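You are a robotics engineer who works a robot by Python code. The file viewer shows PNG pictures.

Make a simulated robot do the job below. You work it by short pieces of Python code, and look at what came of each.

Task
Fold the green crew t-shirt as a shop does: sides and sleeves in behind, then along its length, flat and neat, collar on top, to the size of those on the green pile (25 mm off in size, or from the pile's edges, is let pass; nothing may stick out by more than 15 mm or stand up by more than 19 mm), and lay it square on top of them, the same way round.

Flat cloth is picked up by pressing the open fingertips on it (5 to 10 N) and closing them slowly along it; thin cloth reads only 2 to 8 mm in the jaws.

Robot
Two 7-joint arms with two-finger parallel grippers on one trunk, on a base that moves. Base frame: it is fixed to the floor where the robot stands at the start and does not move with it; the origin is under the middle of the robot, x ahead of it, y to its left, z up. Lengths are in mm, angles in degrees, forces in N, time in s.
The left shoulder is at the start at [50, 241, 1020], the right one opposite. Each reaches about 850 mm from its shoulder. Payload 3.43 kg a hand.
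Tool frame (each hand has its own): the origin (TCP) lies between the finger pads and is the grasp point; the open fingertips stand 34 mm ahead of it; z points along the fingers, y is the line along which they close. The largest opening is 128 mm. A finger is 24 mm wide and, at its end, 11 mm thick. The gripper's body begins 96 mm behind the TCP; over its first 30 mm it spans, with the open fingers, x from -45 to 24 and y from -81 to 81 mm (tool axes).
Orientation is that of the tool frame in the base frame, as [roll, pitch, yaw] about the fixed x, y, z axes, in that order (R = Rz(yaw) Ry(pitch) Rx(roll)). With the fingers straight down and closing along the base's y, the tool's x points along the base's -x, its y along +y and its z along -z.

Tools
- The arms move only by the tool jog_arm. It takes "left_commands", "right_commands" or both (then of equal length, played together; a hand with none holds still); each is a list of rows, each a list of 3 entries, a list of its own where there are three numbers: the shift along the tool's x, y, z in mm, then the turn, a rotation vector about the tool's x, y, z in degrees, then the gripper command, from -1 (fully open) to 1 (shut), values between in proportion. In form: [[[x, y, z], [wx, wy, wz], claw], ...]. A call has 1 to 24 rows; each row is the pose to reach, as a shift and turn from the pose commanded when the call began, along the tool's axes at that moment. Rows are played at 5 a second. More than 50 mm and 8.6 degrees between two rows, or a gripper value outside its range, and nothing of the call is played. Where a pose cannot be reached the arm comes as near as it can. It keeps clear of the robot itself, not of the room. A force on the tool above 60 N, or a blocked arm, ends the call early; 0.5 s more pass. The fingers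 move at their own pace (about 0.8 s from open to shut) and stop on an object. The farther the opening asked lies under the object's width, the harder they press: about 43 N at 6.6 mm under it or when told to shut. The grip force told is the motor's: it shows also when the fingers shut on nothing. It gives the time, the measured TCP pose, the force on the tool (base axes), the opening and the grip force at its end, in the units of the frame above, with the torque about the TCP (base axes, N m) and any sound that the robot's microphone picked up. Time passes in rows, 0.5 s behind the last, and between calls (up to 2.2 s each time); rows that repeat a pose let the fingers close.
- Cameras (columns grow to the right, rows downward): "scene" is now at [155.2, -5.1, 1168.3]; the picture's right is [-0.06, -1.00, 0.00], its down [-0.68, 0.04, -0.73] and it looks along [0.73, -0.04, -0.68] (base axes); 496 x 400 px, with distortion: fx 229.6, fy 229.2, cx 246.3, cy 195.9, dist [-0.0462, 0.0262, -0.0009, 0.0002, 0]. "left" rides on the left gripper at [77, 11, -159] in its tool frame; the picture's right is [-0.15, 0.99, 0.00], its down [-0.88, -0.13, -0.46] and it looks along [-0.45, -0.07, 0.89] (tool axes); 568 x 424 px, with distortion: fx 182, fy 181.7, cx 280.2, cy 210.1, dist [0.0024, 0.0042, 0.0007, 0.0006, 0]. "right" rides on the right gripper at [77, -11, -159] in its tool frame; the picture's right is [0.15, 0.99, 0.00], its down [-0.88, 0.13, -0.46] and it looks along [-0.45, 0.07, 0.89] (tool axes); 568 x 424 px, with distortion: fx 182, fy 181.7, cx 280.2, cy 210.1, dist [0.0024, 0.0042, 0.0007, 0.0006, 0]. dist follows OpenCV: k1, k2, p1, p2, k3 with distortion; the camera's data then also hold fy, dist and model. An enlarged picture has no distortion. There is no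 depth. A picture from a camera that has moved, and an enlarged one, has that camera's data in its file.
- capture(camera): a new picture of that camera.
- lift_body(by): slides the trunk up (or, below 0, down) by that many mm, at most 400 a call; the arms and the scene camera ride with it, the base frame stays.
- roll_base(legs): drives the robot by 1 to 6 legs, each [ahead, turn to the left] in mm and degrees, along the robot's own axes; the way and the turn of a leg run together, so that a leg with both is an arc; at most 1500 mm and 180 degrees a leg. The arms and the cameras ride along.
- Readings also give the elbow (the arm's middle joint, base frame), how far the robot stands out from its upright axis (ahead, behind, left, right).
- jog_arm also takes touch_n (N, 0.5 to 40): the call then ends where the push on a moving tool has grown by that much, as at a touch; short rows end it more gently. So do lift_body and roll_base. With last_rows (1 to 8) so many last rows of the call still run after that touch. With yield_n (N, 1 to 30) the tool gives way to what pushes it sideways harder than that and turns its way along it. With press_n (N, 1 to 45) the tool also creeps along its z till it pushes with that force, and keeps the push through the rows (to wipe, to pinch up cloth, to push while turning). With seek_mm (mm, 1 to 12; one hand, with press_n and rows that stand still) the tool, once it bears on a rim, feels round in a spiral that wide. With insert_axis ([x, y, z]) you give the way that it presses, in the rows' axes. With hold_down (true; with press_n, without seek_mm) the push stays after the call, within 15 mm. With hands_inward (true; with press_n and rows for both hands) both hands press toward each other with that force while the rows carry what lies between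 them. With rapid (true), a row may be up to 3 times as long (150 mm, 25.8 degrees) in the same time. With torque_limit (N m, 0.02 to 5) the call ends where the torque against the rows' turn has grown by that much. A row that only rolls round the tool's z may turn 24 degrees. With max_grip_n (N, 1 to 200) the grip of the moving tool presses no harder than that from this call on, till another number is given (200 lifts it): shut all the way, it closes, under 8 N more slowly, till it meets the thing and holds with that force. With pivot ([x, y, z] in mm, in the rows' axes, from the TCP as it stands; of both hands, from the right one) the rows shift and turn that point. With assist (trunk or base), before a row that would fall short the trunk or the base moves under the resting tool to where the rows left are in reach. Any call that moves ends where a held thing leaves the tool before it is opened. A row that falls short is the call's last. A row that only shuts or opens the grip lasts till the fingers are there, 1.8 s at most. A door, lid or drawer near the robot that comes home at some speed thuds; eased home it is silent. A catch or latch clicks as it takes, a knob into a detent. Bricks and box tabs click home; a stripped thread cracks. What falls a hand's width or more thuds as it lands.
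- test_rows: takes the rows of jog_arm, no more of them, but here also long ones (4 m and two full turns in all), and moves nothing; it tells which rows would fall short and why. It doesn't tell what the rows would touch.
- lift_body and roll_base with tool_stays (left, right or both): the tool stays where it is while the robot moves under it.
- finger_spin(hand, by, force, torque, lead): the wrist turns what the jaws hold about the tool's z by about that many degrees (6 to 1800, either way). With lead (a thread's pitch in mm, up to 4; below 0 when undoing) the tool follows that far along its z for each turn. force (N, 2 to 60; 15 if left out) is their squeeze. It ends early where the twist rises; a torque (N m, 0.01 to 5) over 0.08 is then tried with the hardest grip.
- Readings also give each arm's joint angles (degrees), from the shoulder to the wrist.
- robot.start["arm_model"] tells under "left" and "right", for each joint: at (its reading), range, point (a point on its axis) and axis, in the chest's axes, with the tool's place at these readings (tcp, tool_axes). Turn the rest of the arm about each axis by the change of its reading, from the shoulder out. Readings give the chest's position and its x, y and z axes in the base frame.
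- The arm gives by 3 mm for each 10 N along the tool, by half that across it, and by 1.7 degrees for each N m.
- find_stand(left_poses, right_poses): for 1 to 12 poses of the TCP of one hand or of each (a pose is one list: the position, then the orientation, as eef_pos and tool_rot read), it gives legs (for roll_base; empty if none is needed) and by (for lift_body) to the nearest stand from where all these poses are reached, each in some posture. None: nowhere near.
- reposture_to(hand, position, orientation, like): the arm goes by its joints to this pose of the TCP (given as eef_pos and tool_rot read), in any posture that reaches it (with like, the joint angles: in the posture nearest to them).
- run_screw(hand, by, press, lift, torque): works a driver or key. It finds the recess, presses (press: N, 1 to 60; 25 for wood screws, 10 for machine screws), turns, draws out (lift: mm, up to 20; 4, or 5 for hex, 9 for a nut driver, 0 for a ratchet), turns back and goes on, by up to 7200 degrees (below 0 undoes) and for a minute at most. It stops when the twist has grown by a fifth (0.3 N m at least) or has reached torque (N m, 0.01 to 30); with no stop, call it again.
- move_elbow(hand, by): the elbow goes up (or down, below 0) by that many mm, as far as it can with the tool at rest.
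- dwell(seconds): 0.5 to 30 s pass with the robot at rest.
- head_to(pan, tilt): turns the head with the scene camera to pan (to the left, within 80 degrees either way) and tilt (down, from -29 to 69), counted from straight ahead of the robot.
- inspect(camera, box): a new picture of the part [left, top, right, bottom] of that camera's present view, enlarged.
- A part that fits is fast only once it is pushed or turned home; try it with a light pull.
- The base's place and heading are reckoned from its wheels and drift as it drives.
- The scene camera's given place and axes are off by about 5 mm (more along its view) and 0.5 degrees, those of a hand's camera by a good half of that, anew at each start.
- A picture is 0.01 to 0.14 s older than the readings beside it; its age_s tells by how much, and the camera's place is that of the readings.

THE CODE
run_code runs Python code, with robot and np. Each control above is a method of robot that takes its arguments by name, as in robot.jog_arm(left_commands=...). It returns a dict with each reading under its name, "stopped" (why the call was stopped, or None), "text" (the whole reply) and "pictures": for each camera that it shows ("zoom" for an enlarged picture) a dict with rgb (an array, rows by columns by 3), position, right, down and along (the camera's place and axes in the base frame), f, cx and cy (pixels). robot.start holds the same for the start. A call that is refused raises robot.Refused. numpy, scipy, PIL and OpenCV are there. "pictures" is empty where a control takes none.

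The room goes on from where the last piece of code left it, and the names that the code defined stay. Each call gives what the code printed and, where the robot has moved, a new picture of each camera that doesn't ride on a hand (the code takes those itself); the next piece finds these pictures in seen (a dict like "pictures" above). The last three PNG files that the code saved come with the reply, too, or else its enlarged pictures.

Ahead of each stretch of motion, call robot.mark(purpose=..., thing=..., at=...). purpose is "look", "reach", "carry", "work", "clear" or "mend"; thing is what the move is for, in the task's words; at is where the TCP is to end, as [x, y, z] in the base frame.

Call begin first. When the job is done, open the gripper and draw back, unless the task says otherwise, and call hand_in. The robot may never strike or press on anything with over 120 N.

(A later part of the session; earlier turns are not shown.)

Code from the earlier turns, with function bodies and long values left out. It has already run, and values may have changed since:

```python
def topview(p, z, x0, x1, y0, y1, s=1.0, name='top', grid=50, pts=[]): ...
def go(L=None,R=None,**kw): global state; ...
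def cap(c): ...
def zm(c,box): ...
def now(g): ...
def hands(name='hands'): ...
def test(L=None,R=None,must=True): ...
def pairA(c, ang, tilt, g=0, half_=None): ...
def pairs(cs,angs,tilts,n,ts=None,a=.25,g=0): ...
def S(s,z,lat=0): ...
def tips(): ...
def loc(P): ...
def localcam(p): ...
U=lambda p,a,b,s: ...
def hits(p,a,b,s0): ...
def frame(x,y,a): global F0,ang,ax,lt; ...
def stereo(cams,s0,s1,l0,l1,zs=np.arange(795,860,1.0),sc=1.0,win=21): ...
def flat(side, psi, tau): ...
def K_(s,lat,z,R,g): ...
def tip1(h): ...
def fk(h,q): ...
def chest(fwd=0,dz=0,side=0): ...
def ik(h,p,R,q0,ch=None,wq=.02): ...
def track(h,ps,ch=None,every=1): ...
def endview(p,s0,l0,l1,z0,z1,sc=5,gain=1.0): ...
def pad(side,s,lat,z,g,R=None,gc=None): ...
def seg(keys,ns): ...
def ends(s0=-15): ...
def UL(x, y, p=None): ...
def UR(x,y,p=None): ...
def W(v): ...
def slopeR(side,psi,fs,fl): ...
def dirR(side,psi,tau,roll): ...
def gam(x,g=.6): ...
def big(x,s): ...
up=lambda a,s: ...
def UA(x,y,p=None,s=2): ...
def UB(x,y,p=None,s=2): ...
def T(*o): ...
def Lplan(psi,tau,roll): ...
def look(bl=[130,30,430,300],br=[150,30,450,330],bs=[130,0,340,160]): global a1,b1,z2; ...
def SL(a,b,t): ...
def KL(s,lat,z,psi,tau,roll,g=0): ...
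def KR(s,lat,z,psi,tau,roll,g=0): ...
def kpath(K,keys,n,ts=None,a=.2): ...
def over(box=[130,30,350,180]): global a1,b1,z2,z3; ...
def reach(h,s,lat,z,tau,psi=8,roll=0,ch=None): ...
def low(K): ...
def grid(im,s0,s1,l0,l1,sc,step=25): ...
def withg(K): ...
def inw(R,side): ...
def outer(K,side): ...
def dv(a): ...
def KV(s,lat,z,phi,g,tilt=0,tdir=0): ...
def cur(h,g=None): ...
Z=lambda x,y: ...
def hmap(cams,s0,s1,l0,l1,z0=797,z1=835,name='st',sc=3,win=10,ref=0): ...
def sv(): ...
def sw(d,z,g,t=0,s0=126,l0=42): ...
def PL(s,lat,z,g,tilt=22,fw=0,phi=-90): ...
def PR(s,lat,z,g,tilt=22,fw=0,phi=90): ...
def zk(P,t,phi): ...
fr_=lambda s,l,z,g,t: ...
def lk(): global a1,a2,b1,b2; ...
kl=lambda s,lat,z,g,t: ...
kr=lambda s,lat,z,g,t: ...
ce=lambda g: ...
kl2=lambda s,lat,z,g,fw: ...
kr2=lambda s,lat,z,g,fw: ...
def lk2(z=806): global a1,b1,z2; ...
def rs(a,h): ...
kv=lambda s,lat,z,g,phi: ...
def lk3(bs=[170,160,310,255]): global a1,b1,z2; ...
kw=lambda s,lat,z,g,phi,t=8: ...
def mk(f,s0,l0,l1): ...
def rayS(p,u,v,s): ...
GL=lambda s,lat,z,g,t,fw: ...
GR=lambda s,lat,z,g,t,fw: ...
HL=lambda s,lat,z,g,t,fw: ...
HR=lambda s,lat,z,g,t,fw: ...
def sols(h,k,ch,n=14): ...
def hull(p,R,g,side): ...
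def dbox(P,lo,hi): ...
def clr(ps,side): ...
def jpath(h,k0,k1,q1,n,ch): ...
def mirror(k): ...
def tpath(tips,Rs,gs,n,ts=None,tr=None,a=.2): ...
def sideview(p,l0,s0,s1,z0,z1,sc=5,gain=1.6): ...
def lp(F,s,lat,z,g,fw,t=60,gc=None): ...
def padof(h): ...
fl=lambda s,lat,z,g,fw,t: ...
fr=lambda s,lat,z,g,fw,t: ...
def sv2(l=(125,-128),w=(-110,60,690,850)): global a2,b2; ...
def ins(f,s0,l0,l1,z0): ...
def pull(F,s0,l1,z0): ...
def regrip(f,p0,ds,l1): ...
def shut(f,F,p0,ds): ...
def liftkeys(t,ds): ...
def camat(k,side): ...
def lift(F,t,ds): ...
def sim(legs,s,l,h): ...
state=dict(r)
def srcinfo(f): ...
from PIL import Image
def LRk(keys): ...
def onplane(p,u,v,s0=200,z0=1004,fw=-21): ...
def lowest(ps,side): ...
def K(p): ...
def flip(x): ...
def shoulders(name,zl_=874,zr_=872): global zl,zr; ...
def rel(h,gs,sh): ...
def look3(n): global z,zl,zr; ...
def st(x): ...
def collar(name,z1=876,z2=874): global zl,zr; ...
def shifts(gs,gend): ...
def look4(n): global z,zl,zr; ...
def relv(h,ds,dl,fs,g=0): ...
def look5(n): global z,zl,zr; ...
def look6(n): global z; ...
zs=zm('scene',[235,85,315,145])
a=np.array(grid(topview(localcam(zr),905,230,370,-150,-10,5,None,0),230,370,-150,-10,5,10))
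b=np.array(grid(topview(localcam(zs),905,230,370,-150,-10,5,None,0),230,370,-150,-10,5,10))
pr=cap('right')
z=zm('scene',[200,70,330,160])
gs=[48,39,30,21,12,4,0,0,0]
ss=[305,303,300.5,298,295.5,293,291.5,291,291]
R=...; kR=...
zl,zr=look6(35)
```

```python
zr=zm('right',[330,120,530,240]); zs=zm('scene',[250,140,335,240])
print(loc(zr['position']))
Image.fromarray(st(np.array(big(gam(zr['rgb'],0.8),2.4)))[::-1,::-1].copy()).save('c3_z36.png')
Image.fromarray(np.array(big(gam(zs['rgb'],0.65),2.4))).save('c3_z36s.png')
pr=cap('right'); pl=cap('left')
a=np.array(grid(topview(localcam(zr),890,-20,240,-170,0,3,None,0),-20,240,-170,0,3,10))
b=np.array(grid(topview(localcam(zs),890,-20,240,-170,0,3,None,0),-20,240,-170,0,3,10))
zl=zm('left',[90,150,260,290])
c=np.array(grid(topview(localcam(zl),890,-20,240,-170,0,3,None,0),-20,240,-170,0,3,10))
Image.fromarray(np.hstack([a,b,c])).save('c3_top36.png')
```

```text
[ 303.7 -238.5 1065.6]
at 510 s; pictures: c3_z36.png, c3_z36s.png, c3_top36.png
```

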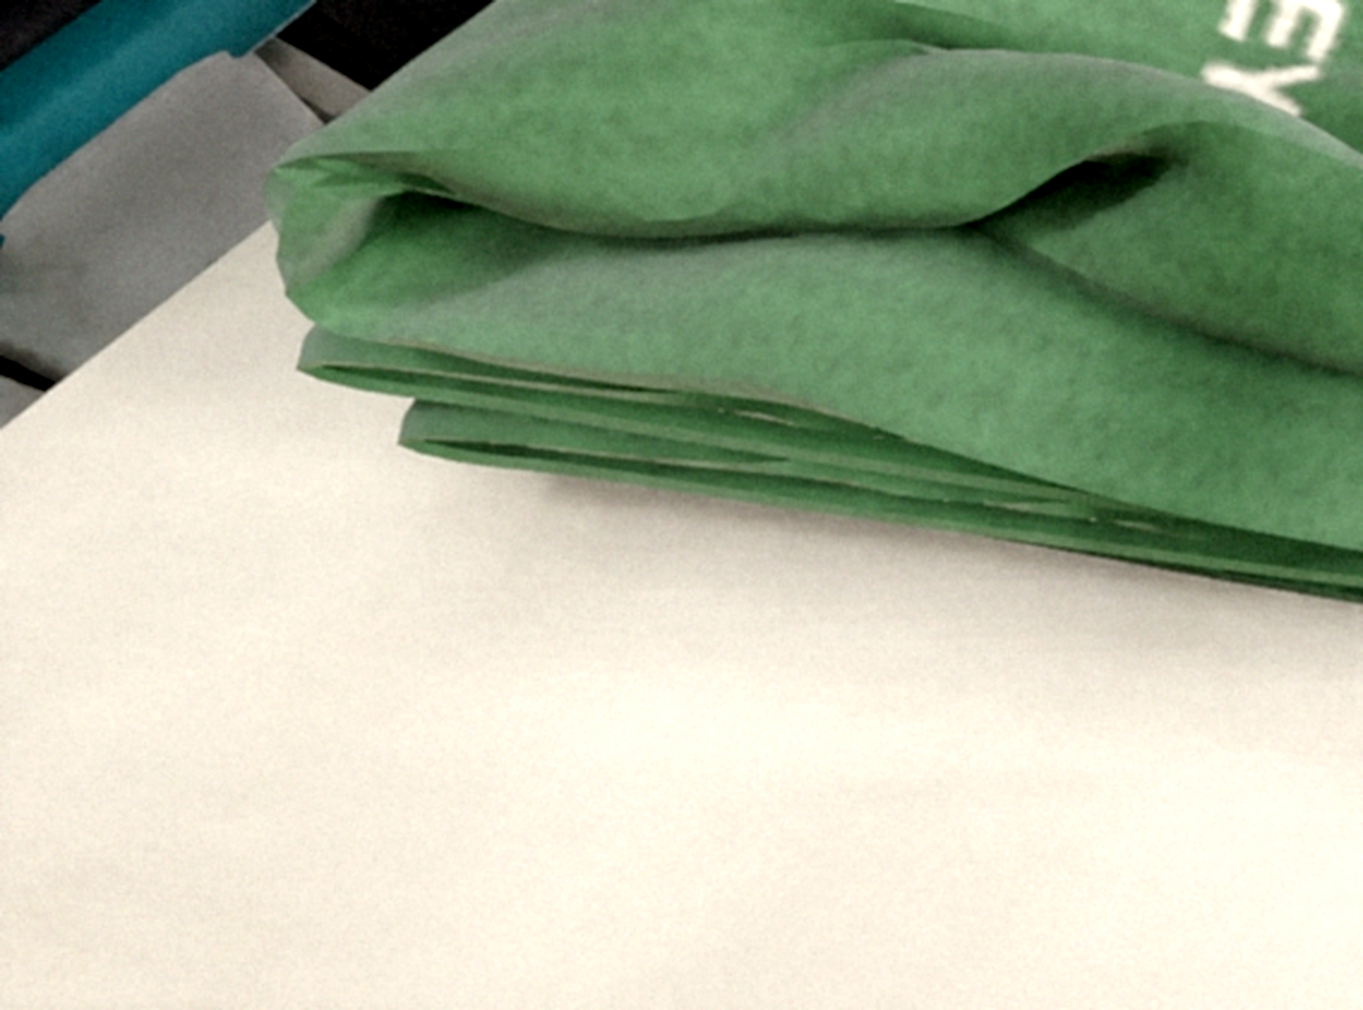

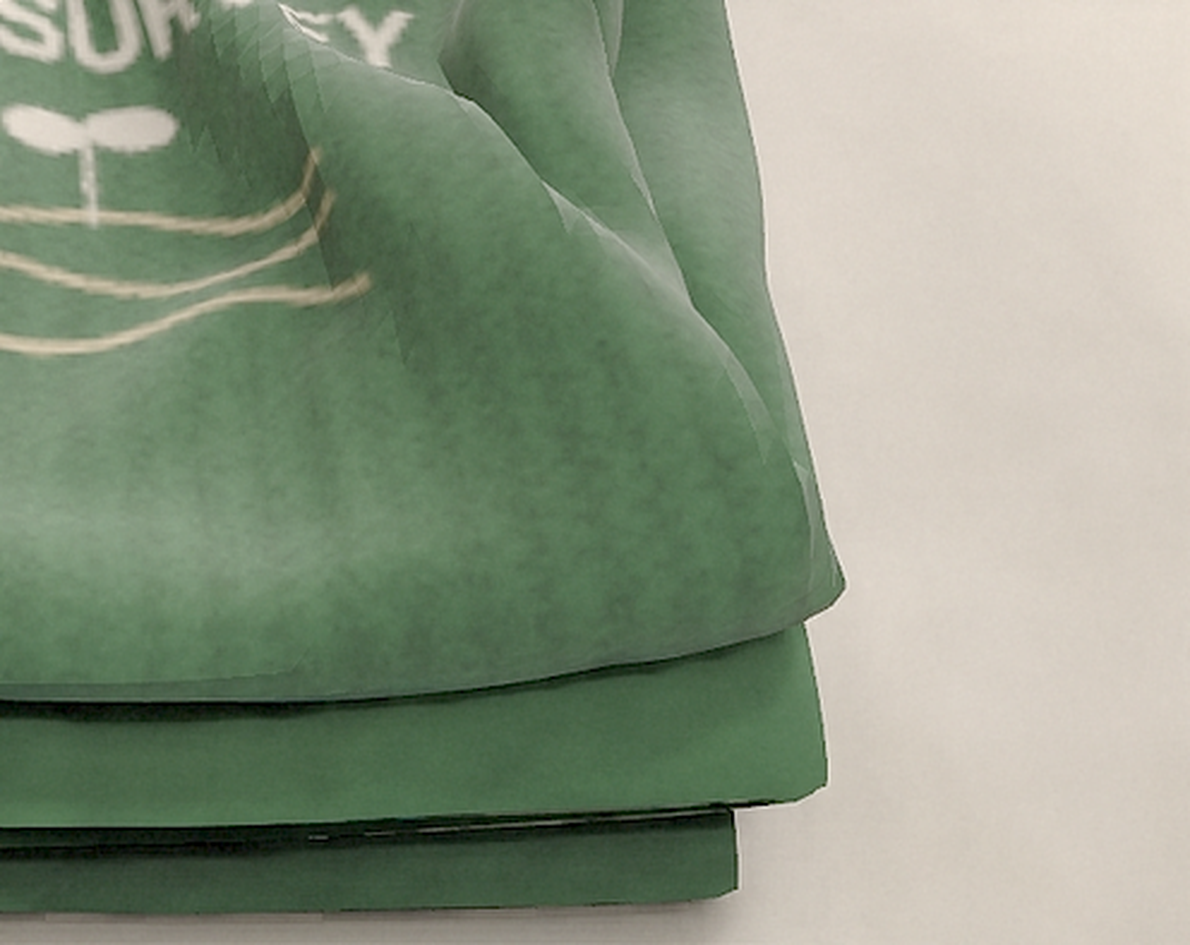

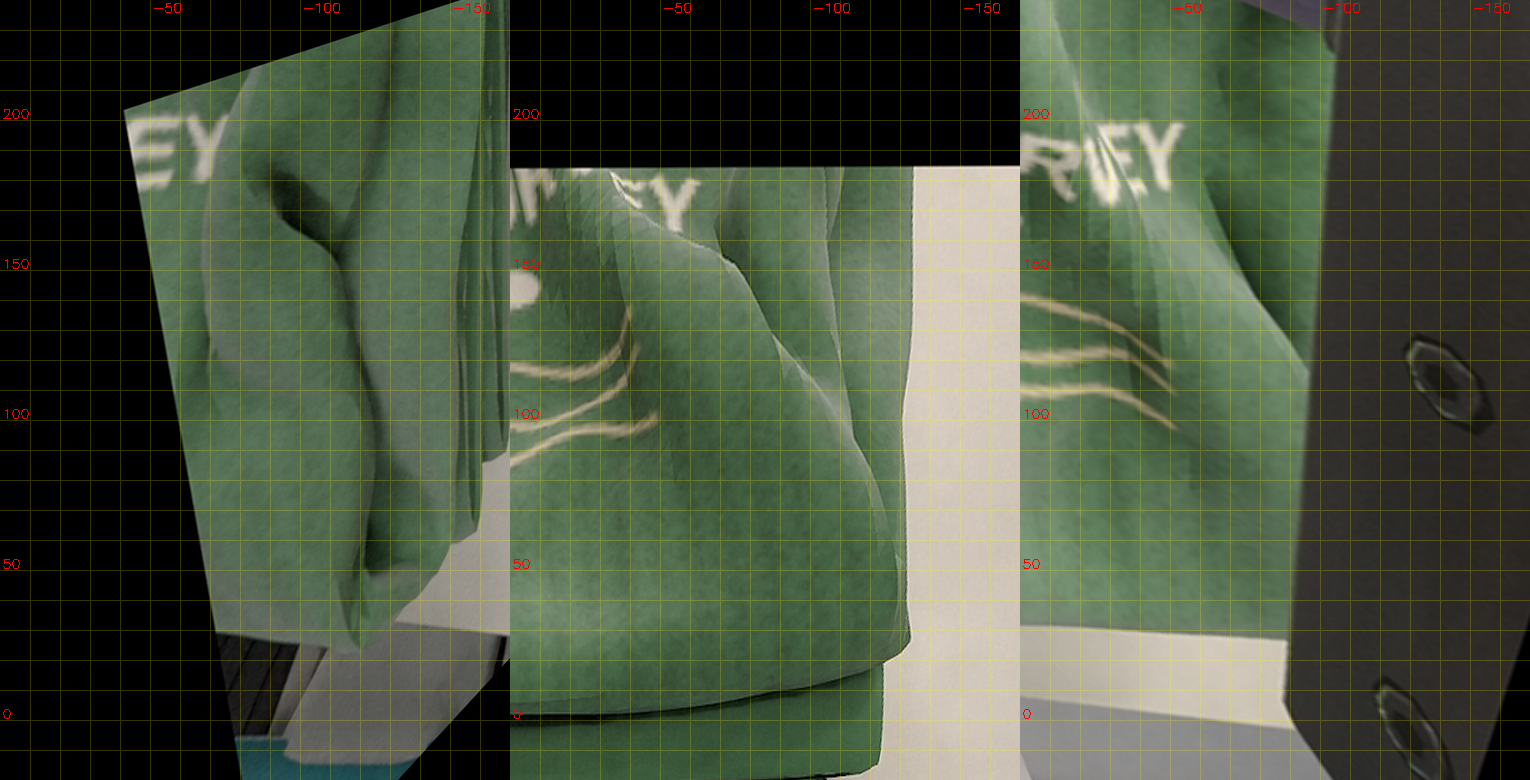

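```python
print(loc(np.array(state['right_elbow'])),loc(np.array(state['left_elbow'])))
kL=[(314.7,76,955,0,11,4),(190,20,962,30,15,2),(75,-80,950,48,19,0),(40,-108,932,48,20,0),(39,-110,920,48,20,0)]
L=kpath(HL,kL,16,[0,0.35,0.74,0.93,1],0.25)
test(L+[HL(39,-110,882,48,20,0),HL(10,-113,876,0,20,0)],None)
robot.mark(purpose='mend',thing='right end of the fold of the green crew t-shirt',at=[float(x) for x in HL(39,-110,882,48,20,0)[0]])
r=go(L,None)
print(tip1('left'),tip1('right'))
print(loc(np.array(state['right_elbow'])),loc(np.array(state['left_elbow'])))
zl=zm('left',[190,110,390,260]); zr=zm('right',[380,100,540,220])
print(loc(zl['position']))
a=np.array(grid(topview(localcam(zl),885,-30,140,-170,0,4,None,0),-30,140,-170,0,4,10))
b=np.array(sideview(zr,-132,-30,140,830,1000,4,1.2))
Image.fromarray(np.hstack([a,b])).save('c3_top37.png')
z=zm('scene',[180,110,350,250])
Image.fromarray(np.array(big(gam(z['rgb'],0.65),2))).save('c3_z37s.png')
```

```text
[  16.4 -291.5 1170. ] [  15.3  233.3 1187. ]
every row is in reach
t 513.5 stopped None
left [1337.1, 166.7, 949.3] [179.6, 19.5, 8.8] F [-0.6, 1.5, 0.9] open 46.6 0.1 q [130.9, 5.2, -117.2, 101.6, -45.0, 46.3, 164.0] elb [1667.0, 299.0, 1285.0]
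right [1341.5, -88.9, 922.7] [-179.9, 10.3, -170.7] F [-0.3, 0.9, -0.7] open 3.7 12.5 q [107.3, 12.5, -119.5, 44.8, -50.8, 80.4, 115.2] elb [1139.0, 159.0, 1171.0]
{"left joints allow a turn about the tool's z of": [350.0, -60.0], 'trunk travel left (down, up)': [-261.0, 140.0], 'robot x, y, heading': [1370.4, 547.6, -81.1], 'stands out': [690.0, 280.0, 310.0, 360.0], 'chest position': [1372.4, 545.8, 1089.3], 'head pan, tilt': [-0.1, 54.9], 'stops so far': 1}
[  38.8 -108.8  917.3] [ 291.7 -127.5  889.2]
[  14.9 -294.3 1171. ] [ -39.8  249.2 1285. ]
[  47.8   27.3 1073.4]
at 514 s; pictures: scene, c3_top37.png, c3_z37s.png
```

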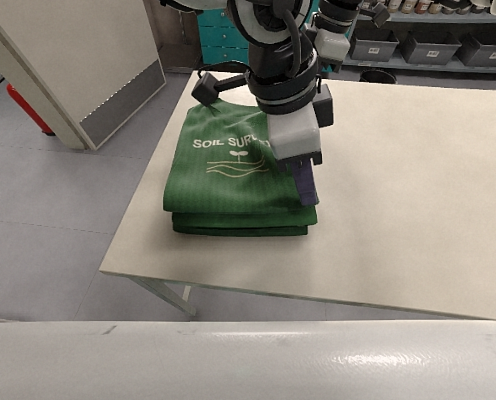

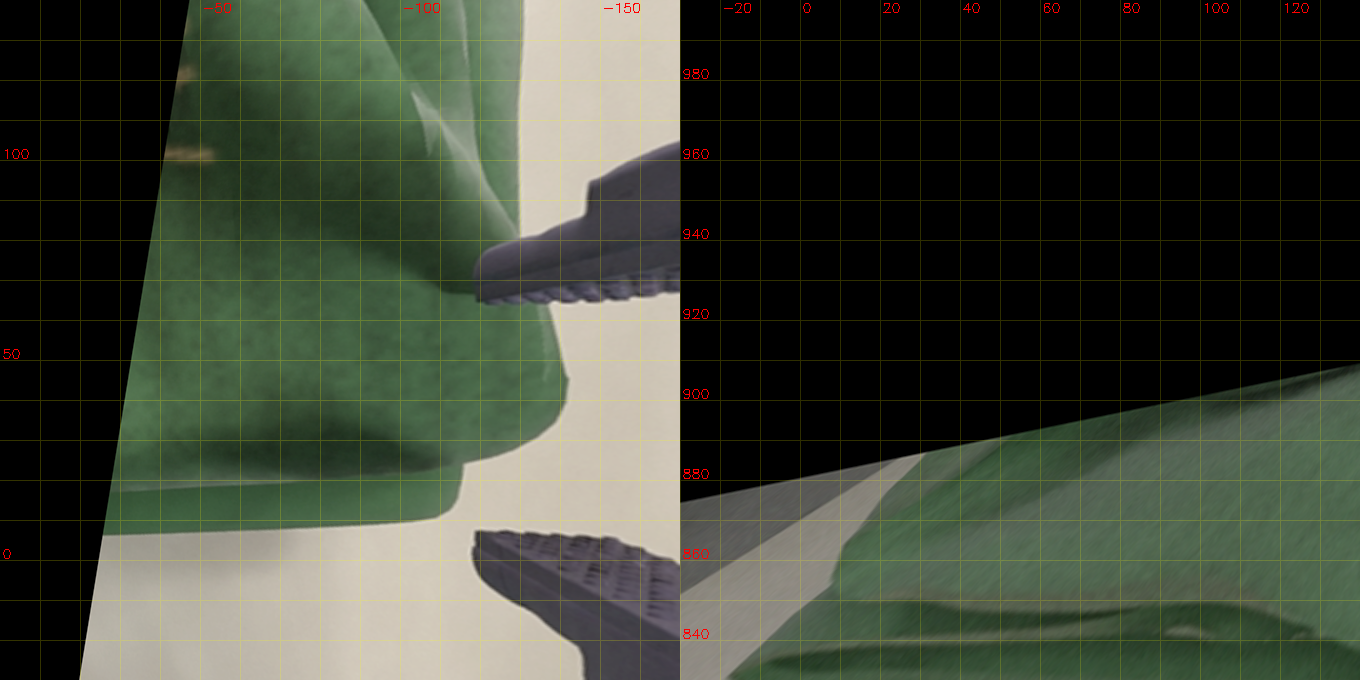

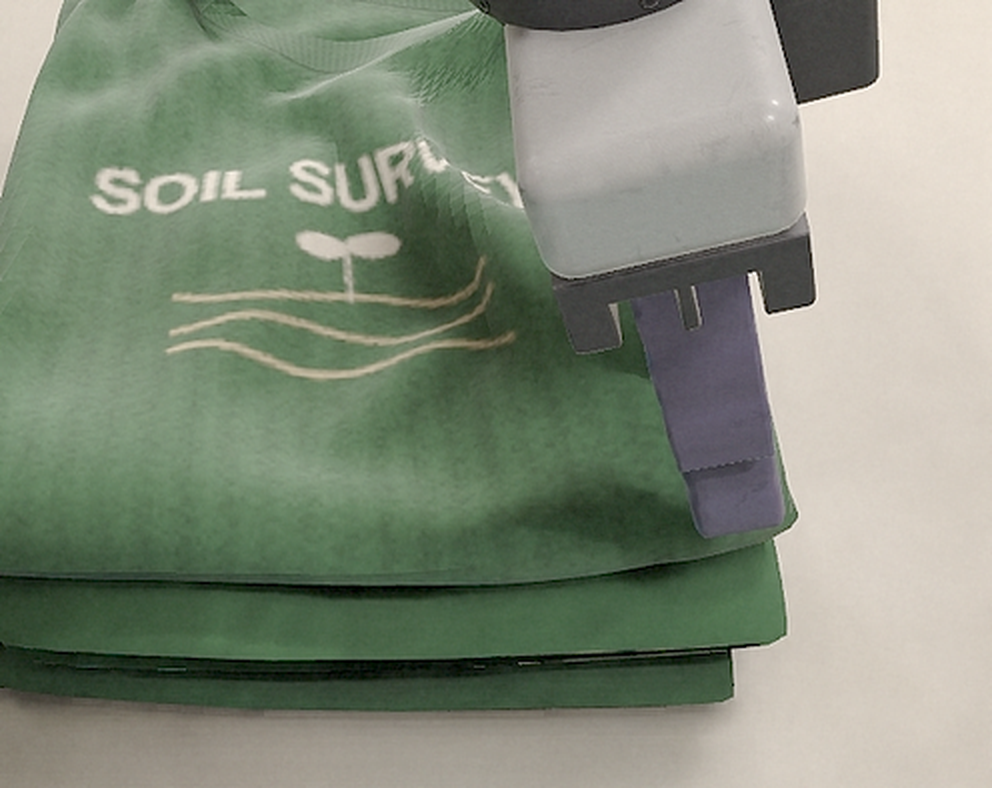

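```python
ks=[(39,912,47),(39,903,47),(39,894,47),(39,886,47),(39,881,47),(39,879,47),(38.5,879,41),(37,879,34),(35,879,27),(33,879,20),(31,879,13),(29,879,6),(28,879,0),(28,879,0),(28,879,0)]
L=[HL(s,-111,z,g,20,0) for s,z,g in ks]
test(L,None)
r=go(L,None)
print(tip1('left'),tip1('right'))
def look7(n):
    global zl,zr,z
    zl=zm('left',[150,90,450,260]); zr=zm('right',[230,120,540,260])
    A=np.array(big(gam(zl['rgb'],0.7),1.45)); B=np.array(big(gam(zr['rgb'],0.7),2.6))
    Image.fromarray(A[::-1,::-1].copy()).save('c3_l%d.png'%n)
    Image.fromarray(B[::-1,::-1].copy()).save('c3_r%d.png'%n)
    z=zm('scene',[140,70,350,250])
    tv=grid(topview(localcam(z),872,-60,400,-200,200,2,None,0),-60,400,-200,200,2)
    Image.fromarray(np.array(tv)).save('c3_top%db.png'%n)
look7(38)
```

```text
every row is in reach
t 517.3 stopped None
left [1333.5, 176.1, 912.1] [179.5, 20.5, 8.8] F [-1.3, -0.4, 4.0] open 7.3 26.4 q [129.4, 3.3, -120.8, 105.3, -48.1, 38.6, 166.7] elb [1658.0, 291.0, 1279.0]
right [1341.4, -88.8, 922.6] [-179.9, 10.3, -170.7] F [-0.2, 1.2, -0.5] open 3.7 13.2 q [107.3, 12.5, -119.5, 44.8, -50.8, 80.5, 115.2] elb [1139.0, 159.0, 1171.0]
{"left joints allow a turn about the tool's z of": [350.0, -50.0], 'trunk travel left (down, up)': [-261.0, 140.0], 'robot x, y, heading': [1370.4, 547.6, -81.1], 'stands out': [690.0, 280.0, 310.0, 360.0], 'chest position': [1372.4, 545.8, 1089.3], 'head pan, tilt': [-0.1, 54.9], 'stops so far': 1, 'left_mean force': [-1.16, -0.33, 4.17], 'right_mean force': [-0.18, 1.22, -0.4]}
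[  29.  -111.5  880.3] [ 291.6 -127.6  889.1]
at 517 s; pictures: scene, c3_l38.png, c3_r38.png, c3_top38b.png
```

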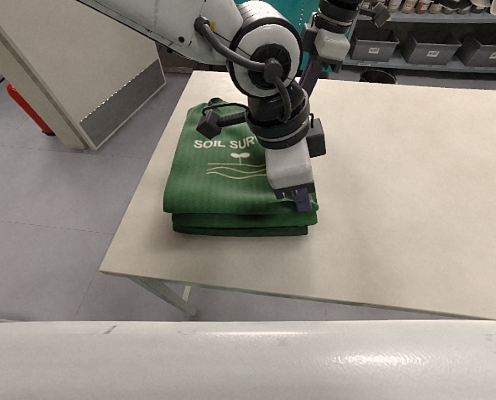

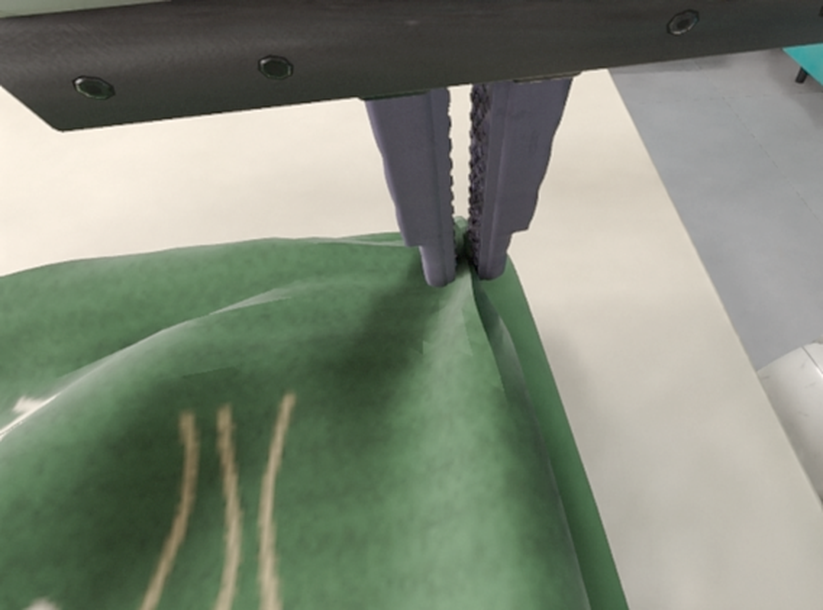

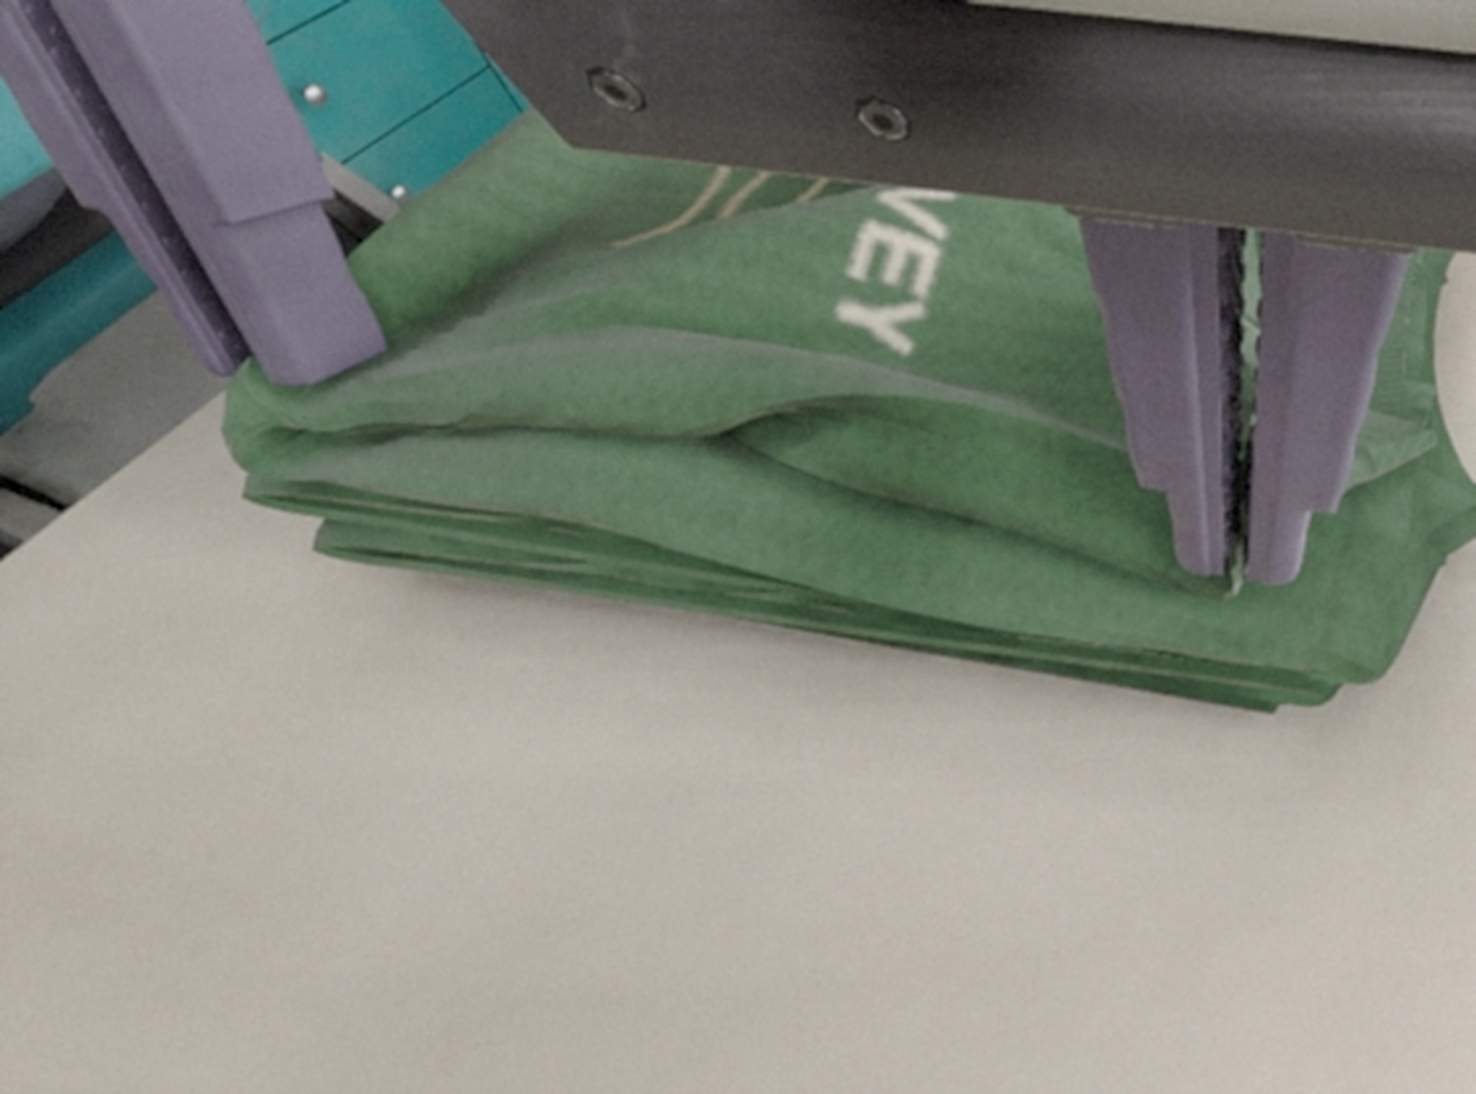

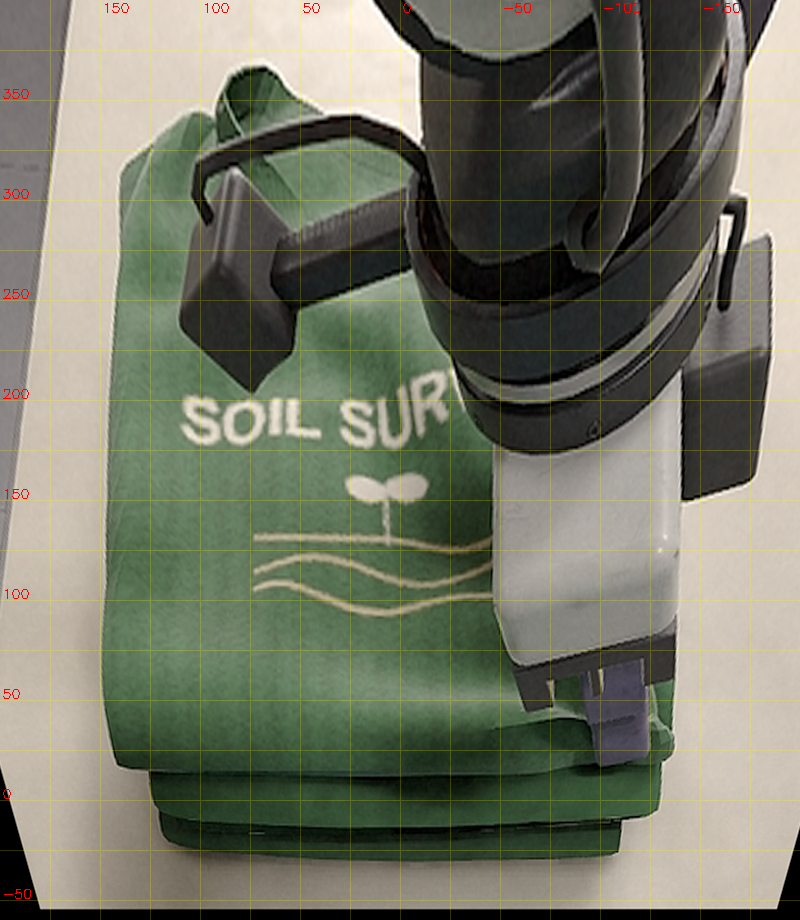

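```python
ks=[(0.05,882),(0.25,883),(0.5,883),(0.75,882.5),(0.93,882),(1,882),(1,882),(1,882)]
L=[HL(29-15*f,-111.5-4*f,z,0,20,0) for f,z in ks]
test(L,None)
robot.mark(purpose='mend',thing='right end of the fold of the green crew t-shirt, drawn back',at=[float(x) for x in L[-1][0]])
r=go(L,None)
print(tip1('left'),tip1('right'))
look7(39)
```

```text
every row is in reach
t 519.1 stopped None
left [1327.2, 189.5, 913.8] [-179.9, 19.9, 9.1] F [0.9, -2.2, 2.7] open 7.3 26.5 q [134.8, -0.5, -124.1, 106.5, -38.7, 34.9, 162.4] elb [1635.0, 307.0, 1300.0]
right [1341.4, -88.6, 922.7] [-180.0, 10.2, -170.7] F [-0.4, 2.8, 0.6] open 3.9 12.7 q [107.2, 12.5, -119.5, 44.8, -50.7, 80.5, 115.1] elb [1139.0, 159.0, 1171.0]
{"left joints allow a turn about the tool's z of": [350.0, -50.0], 'trunk travel left (down, up)': [-261.0, 140.0], 'robot x, y, heading': [1370.4, 547.6, -81.1], 'stands out': [690.0, 280.0, 300.0, 360.0], 'chest position': [1372.5, 545.8, 1089.9], 'head pan, tilt': [-0.1, 54.9], 'stops so far': 1, 'left_mean force': [1.04, -2.13, 2.51], 'right_mean force': [-0.35, 2.82, 0.73]}
[  14.5 -115.2  881.8] [ 291.4 -127.6  889.2]
at 519 s; pictures: scene, c3_l39.png, c3_r39.png, c3_top39b.png
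```

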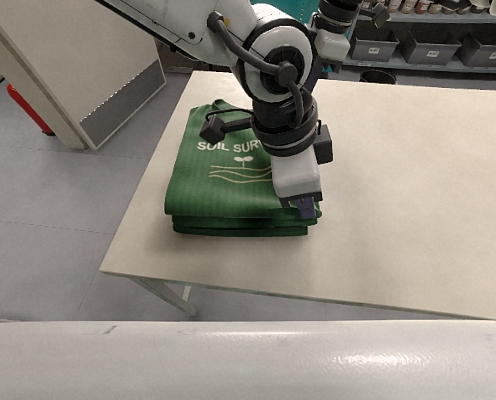

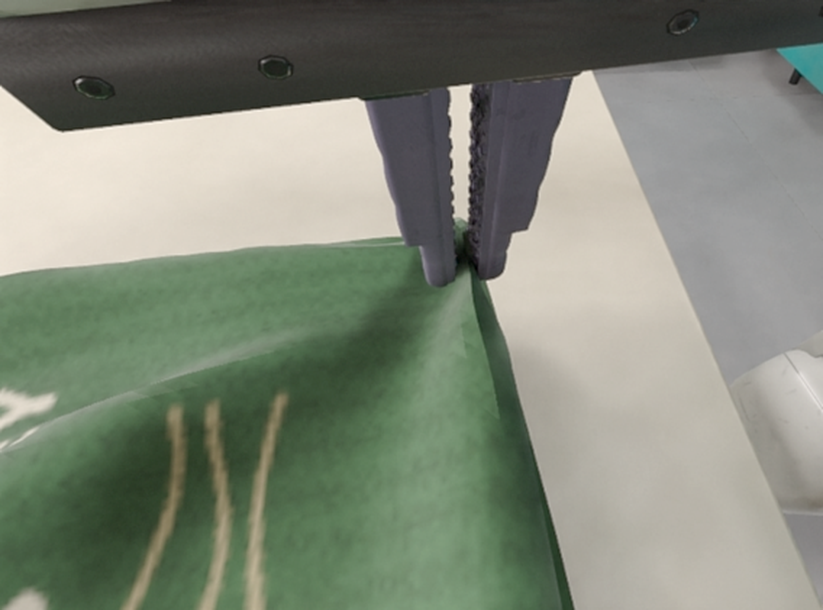

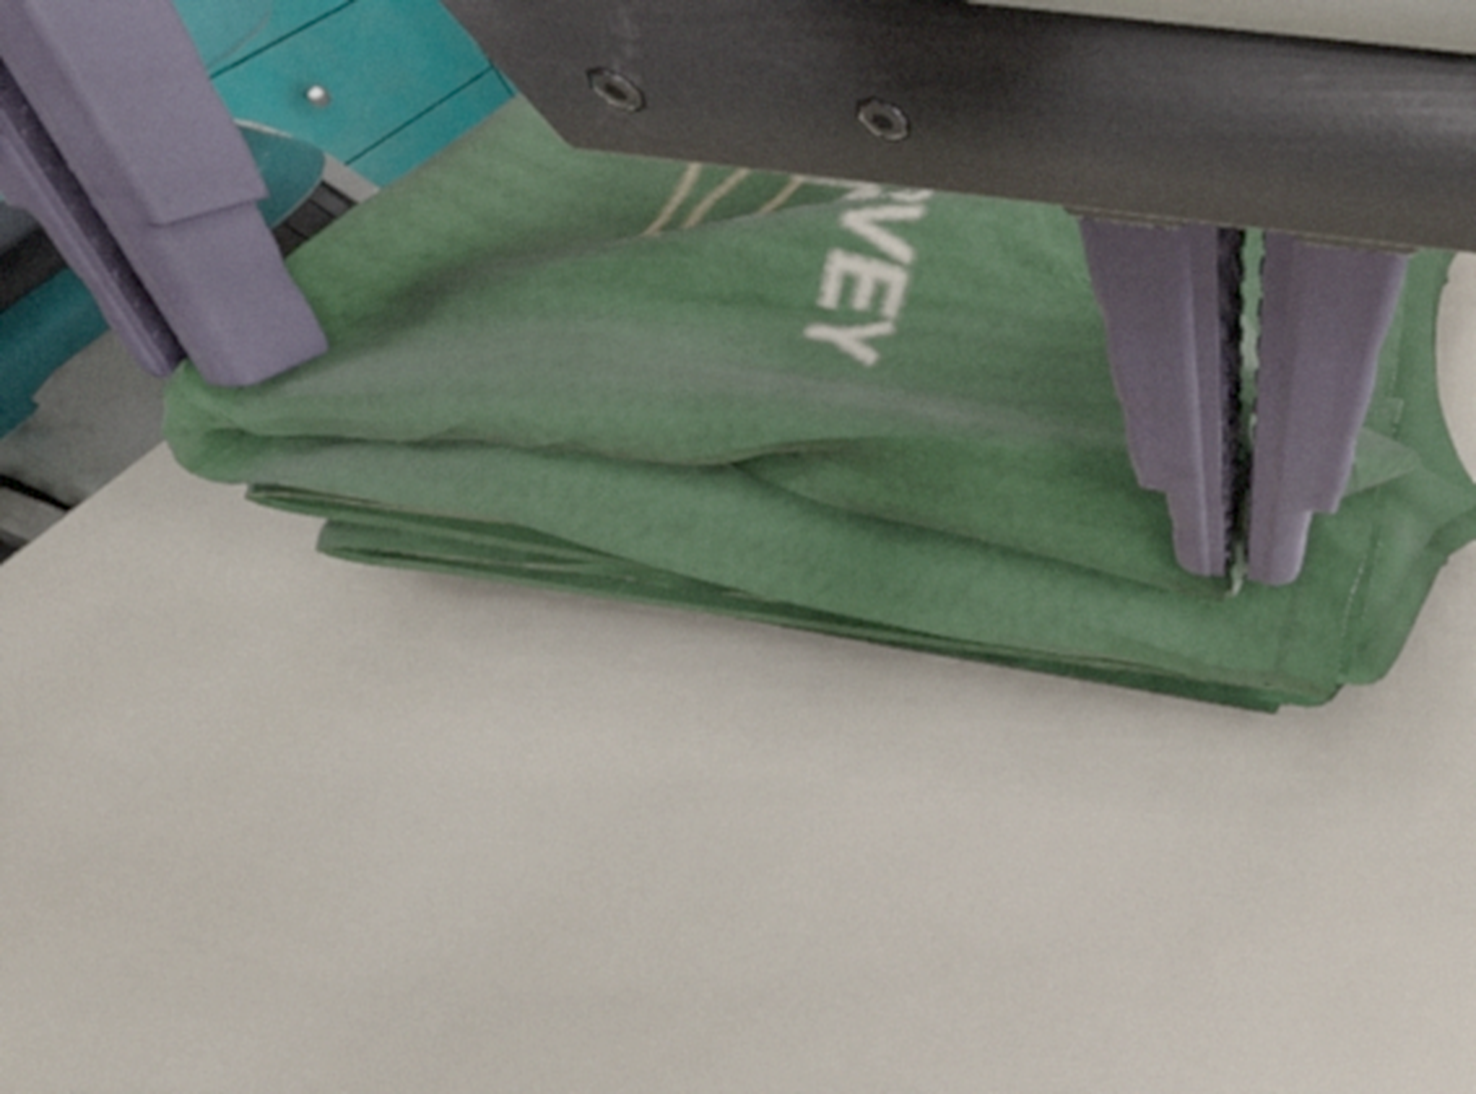

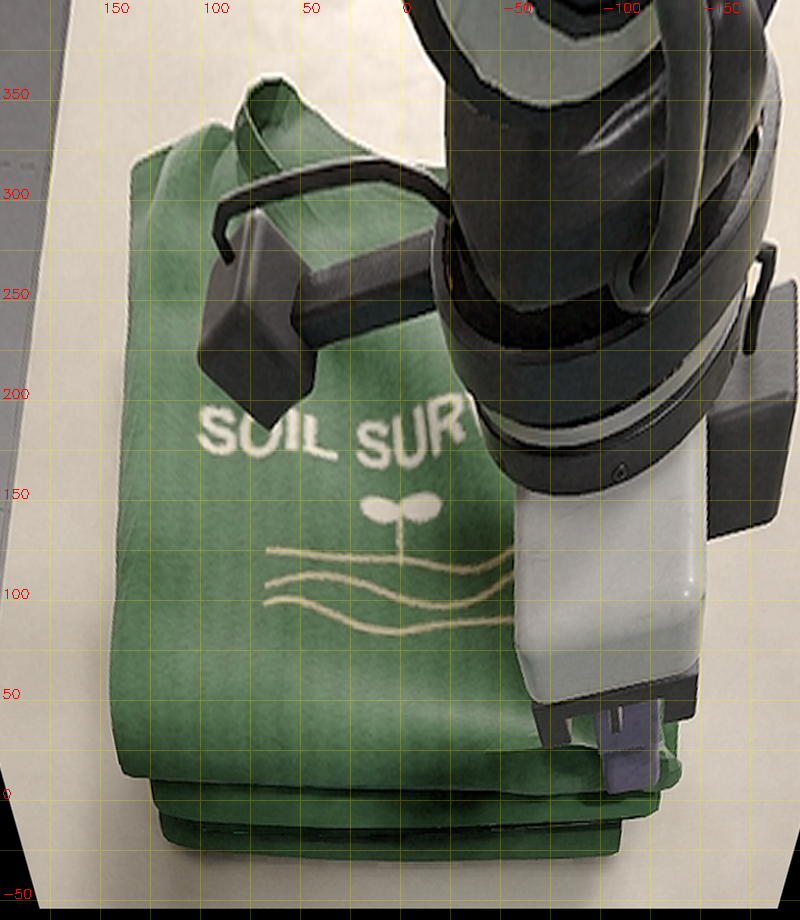

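```python
pl=cap('left'); pr=cap('right')
zr=zm('right',[230,120,540,260]); zl=zm('left',[180,20,560,260])
a=np.array(grid(topview(localcam(zr),880,-20,380,-180,-20,2.6,None,0),-20,380,-180,-20,2.6,10))
b=np.array(grid(topview(localcam(pl),885,-20,380,-180,180,2.6,None,0),-20,380,-180,180,2.6,10))
Image.fromarray(np.hstack([b,a])).save('c3_top40.png')
hands('c3_hands40')
print(loc(pl['position']),loc(pr['position']))
```

```text
[  24.7   22.1 1036.9] [ 302.2 -238.2 1065.5]
at 519 s; pictures: c3_top40.png, c3_hands40.png
```

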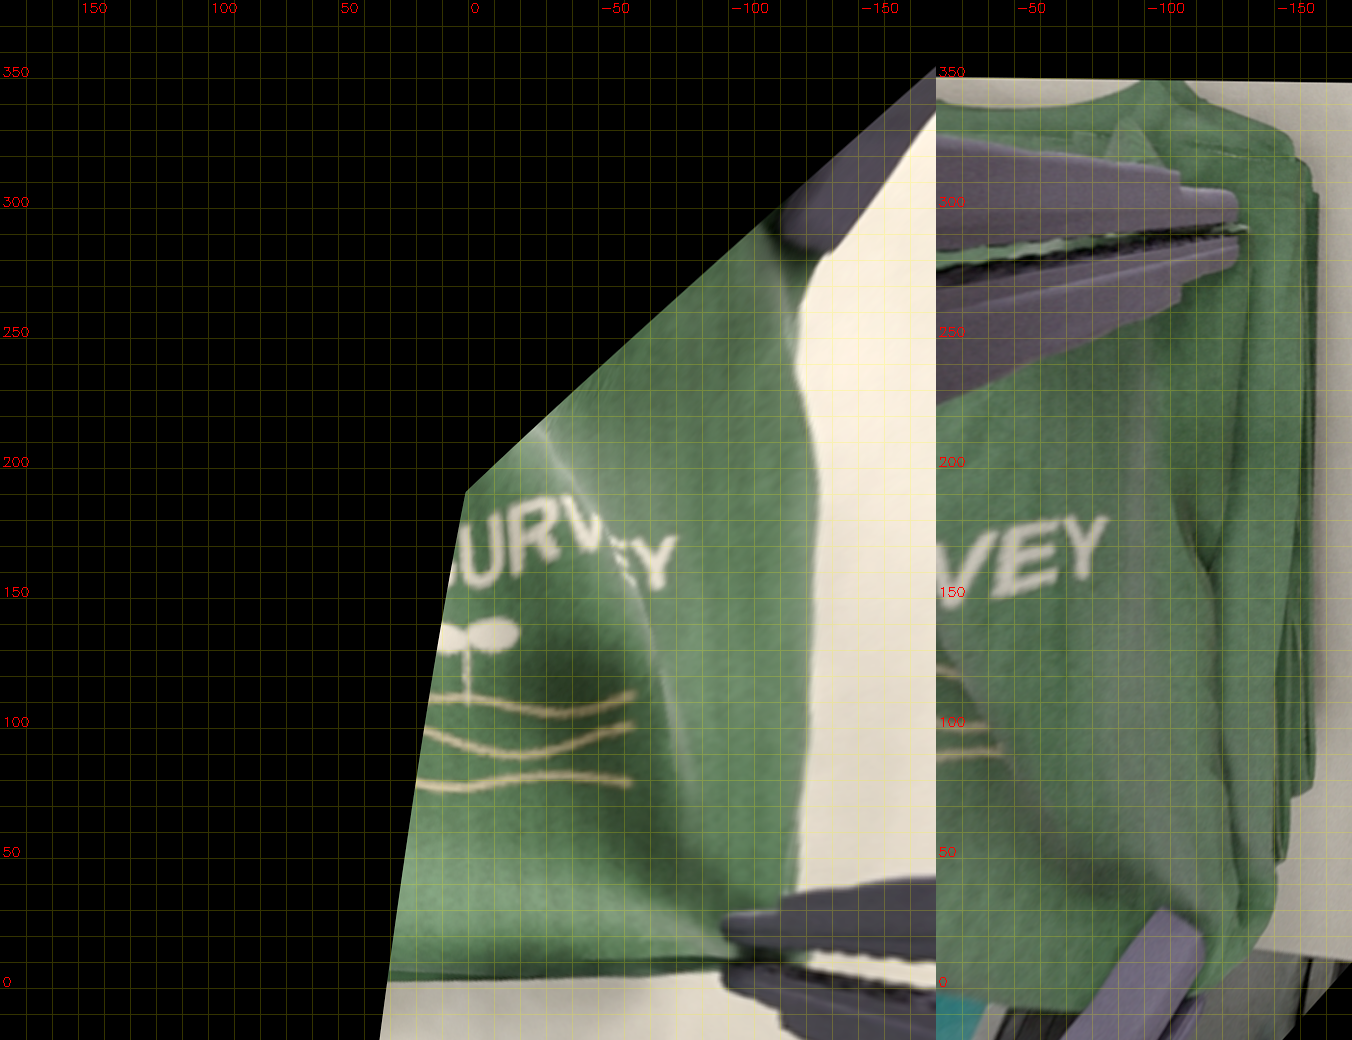

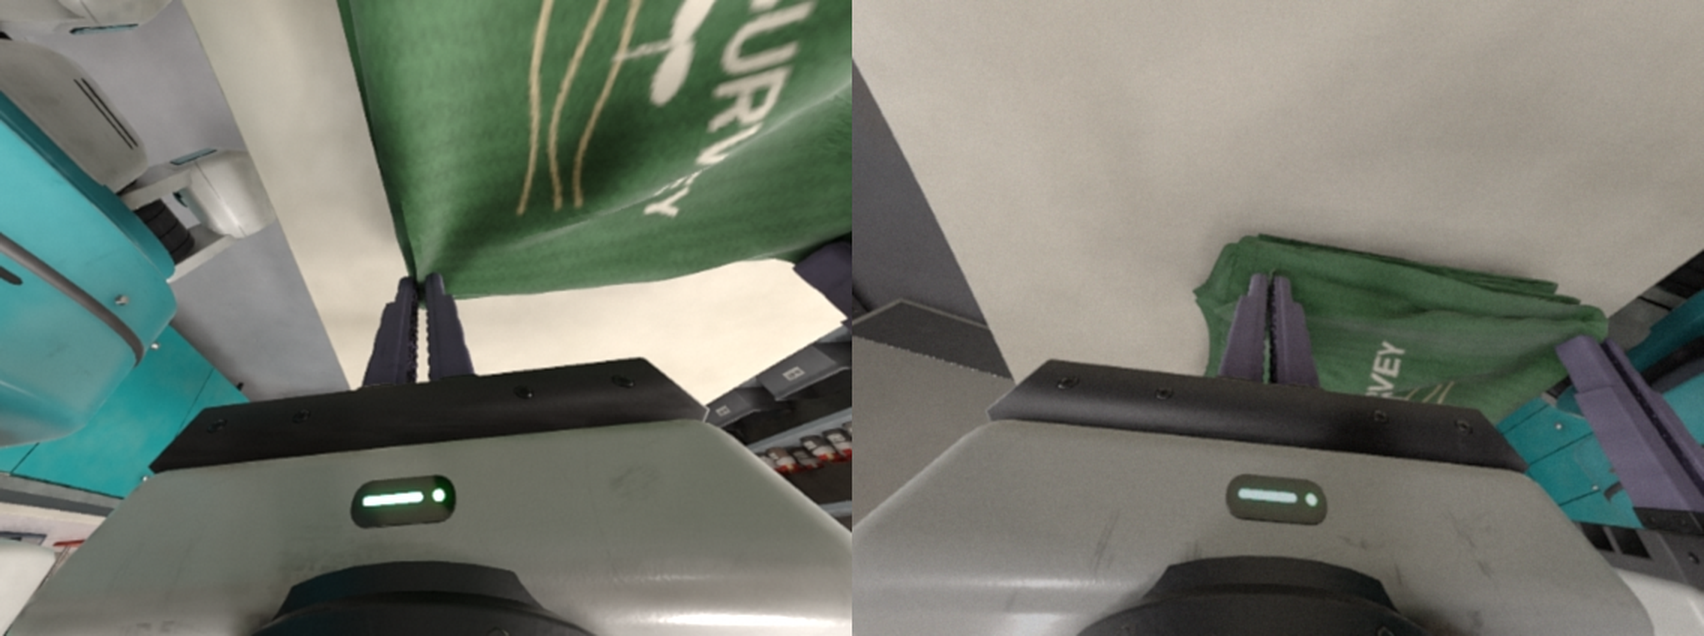

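```python
fs=[0.15,0.5,0.85,1]
L=[HL(14.5-7.5*f,-115.2,881.5,0,20,0) for f in fs]; R=[HR(291.4-6.5*f,-127.6,889.2,0,10,0) for f in fs]
L+=[HL(7,-115.2,881.5,16,20,0),HL(3,-115.2,882,28,20,0),HL(-3,-115,884,38,20,0),HL(-7,-114.5,892,44,20,0),HL(-6,-113,906,46,20,0),HL(-2,-105,921,46,19.5,0)]
R+=[R[-1]]*6
kL=[(-2,-105,921,46,19.5,0),(8,-50,938,48,17,0),(20,60,938,50,12,0),(25,112,922,50,10,0),(25,118,912,50,10,0)]
L2=kpath(HL,kL,13,[0,0.25,0.62,0.88,1],0.12)
L+=L2; R+=[R[-1]]*len(L2)
test(L,R)
robot.mark(purpose='mend',thing='fold of the green crew t-shirt, drawn back to the edge of the green pile',at=[float(x) for x in L[-1][0]])
r=go(L,R)
print(tip1('left'),tip1('right'))
z=zm('scene',[140,70,350,250])
Image.fromarray(np.array(big(gam(z['rgb'],0.65),2.3))).save('c3_z41.png')
tv=grid(topview(localcam(z),872,-60,400,-200,200,2,None,0),-60,400,-200,200,2)
Image.fromarray(np.array(tv)).save('c3_top41b.png')
pl=cap('left'); pr=cap('right')
zl=zm('left',[20,60,400,260]); zr=zm('right',[200,120,540,260])
a=np.array(grid(topview(localcam(zl),875,-40,380,20,190,2.6,None,0),-40,380,20,190,2.6,10))
b=np.array(grid(topview(localcam(zr),875,-40,380,-190,-20,2.6,None,0),-40,380,-190,-20,2.6,10))
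Image.fromarray(np.hstack([a,b])).save('c3_top41.png')
print(loc(pl['position']),loc(pr['position']))
```

```text
every row is in reach
t 528.8 stopped None
left [1553.0, 216.7, 945.1] [-179.6, 10.0, 9.2] F [-1.4, 0.7, 1.7] open 50.3 0.1 q [145.2, 34.0, -135.1, 123.0, -48.1, 55.5, 149.3] elb [1804.0, 399.0, 1299.0]
right [1340.5, -82.8, 923.1] [-179.9, 9.8, -170.7] F [0.1, 1.5, 0.2] open 3.7 13.0 q [108.7, 13.3, -121.0, 48.0, -50.0, 79.3, 116.4] elb [1134.0, 161.0, 1177.0]
{"left joints allow a turn about the tool's z of": [340.0, -30.0], "right joints allow a turn about the tool's z of": [60.0, -290.0], 'trunk travel left (down, up)': [-261.0, 140.0], 'robot x, y, heading': [1370.4, 547.6, -81.1], 'stands out': [680.0, 280.0, 470.0, 370.0], 'chest position': [1372.4, 545.8, 1089.0], 'head pan, tilt': [-0.1, 54.9], 'stops so far': 1}
[ 23.2 117.7 911.6] [ 285.6 -127.8  889.6]
[  34.3  226.3 1088. ] [ 295.9 -237.2 1066.9]
at 529 s; pictures: scene, c3_z41.png, c3_top41b.png, c3_top41.png
```

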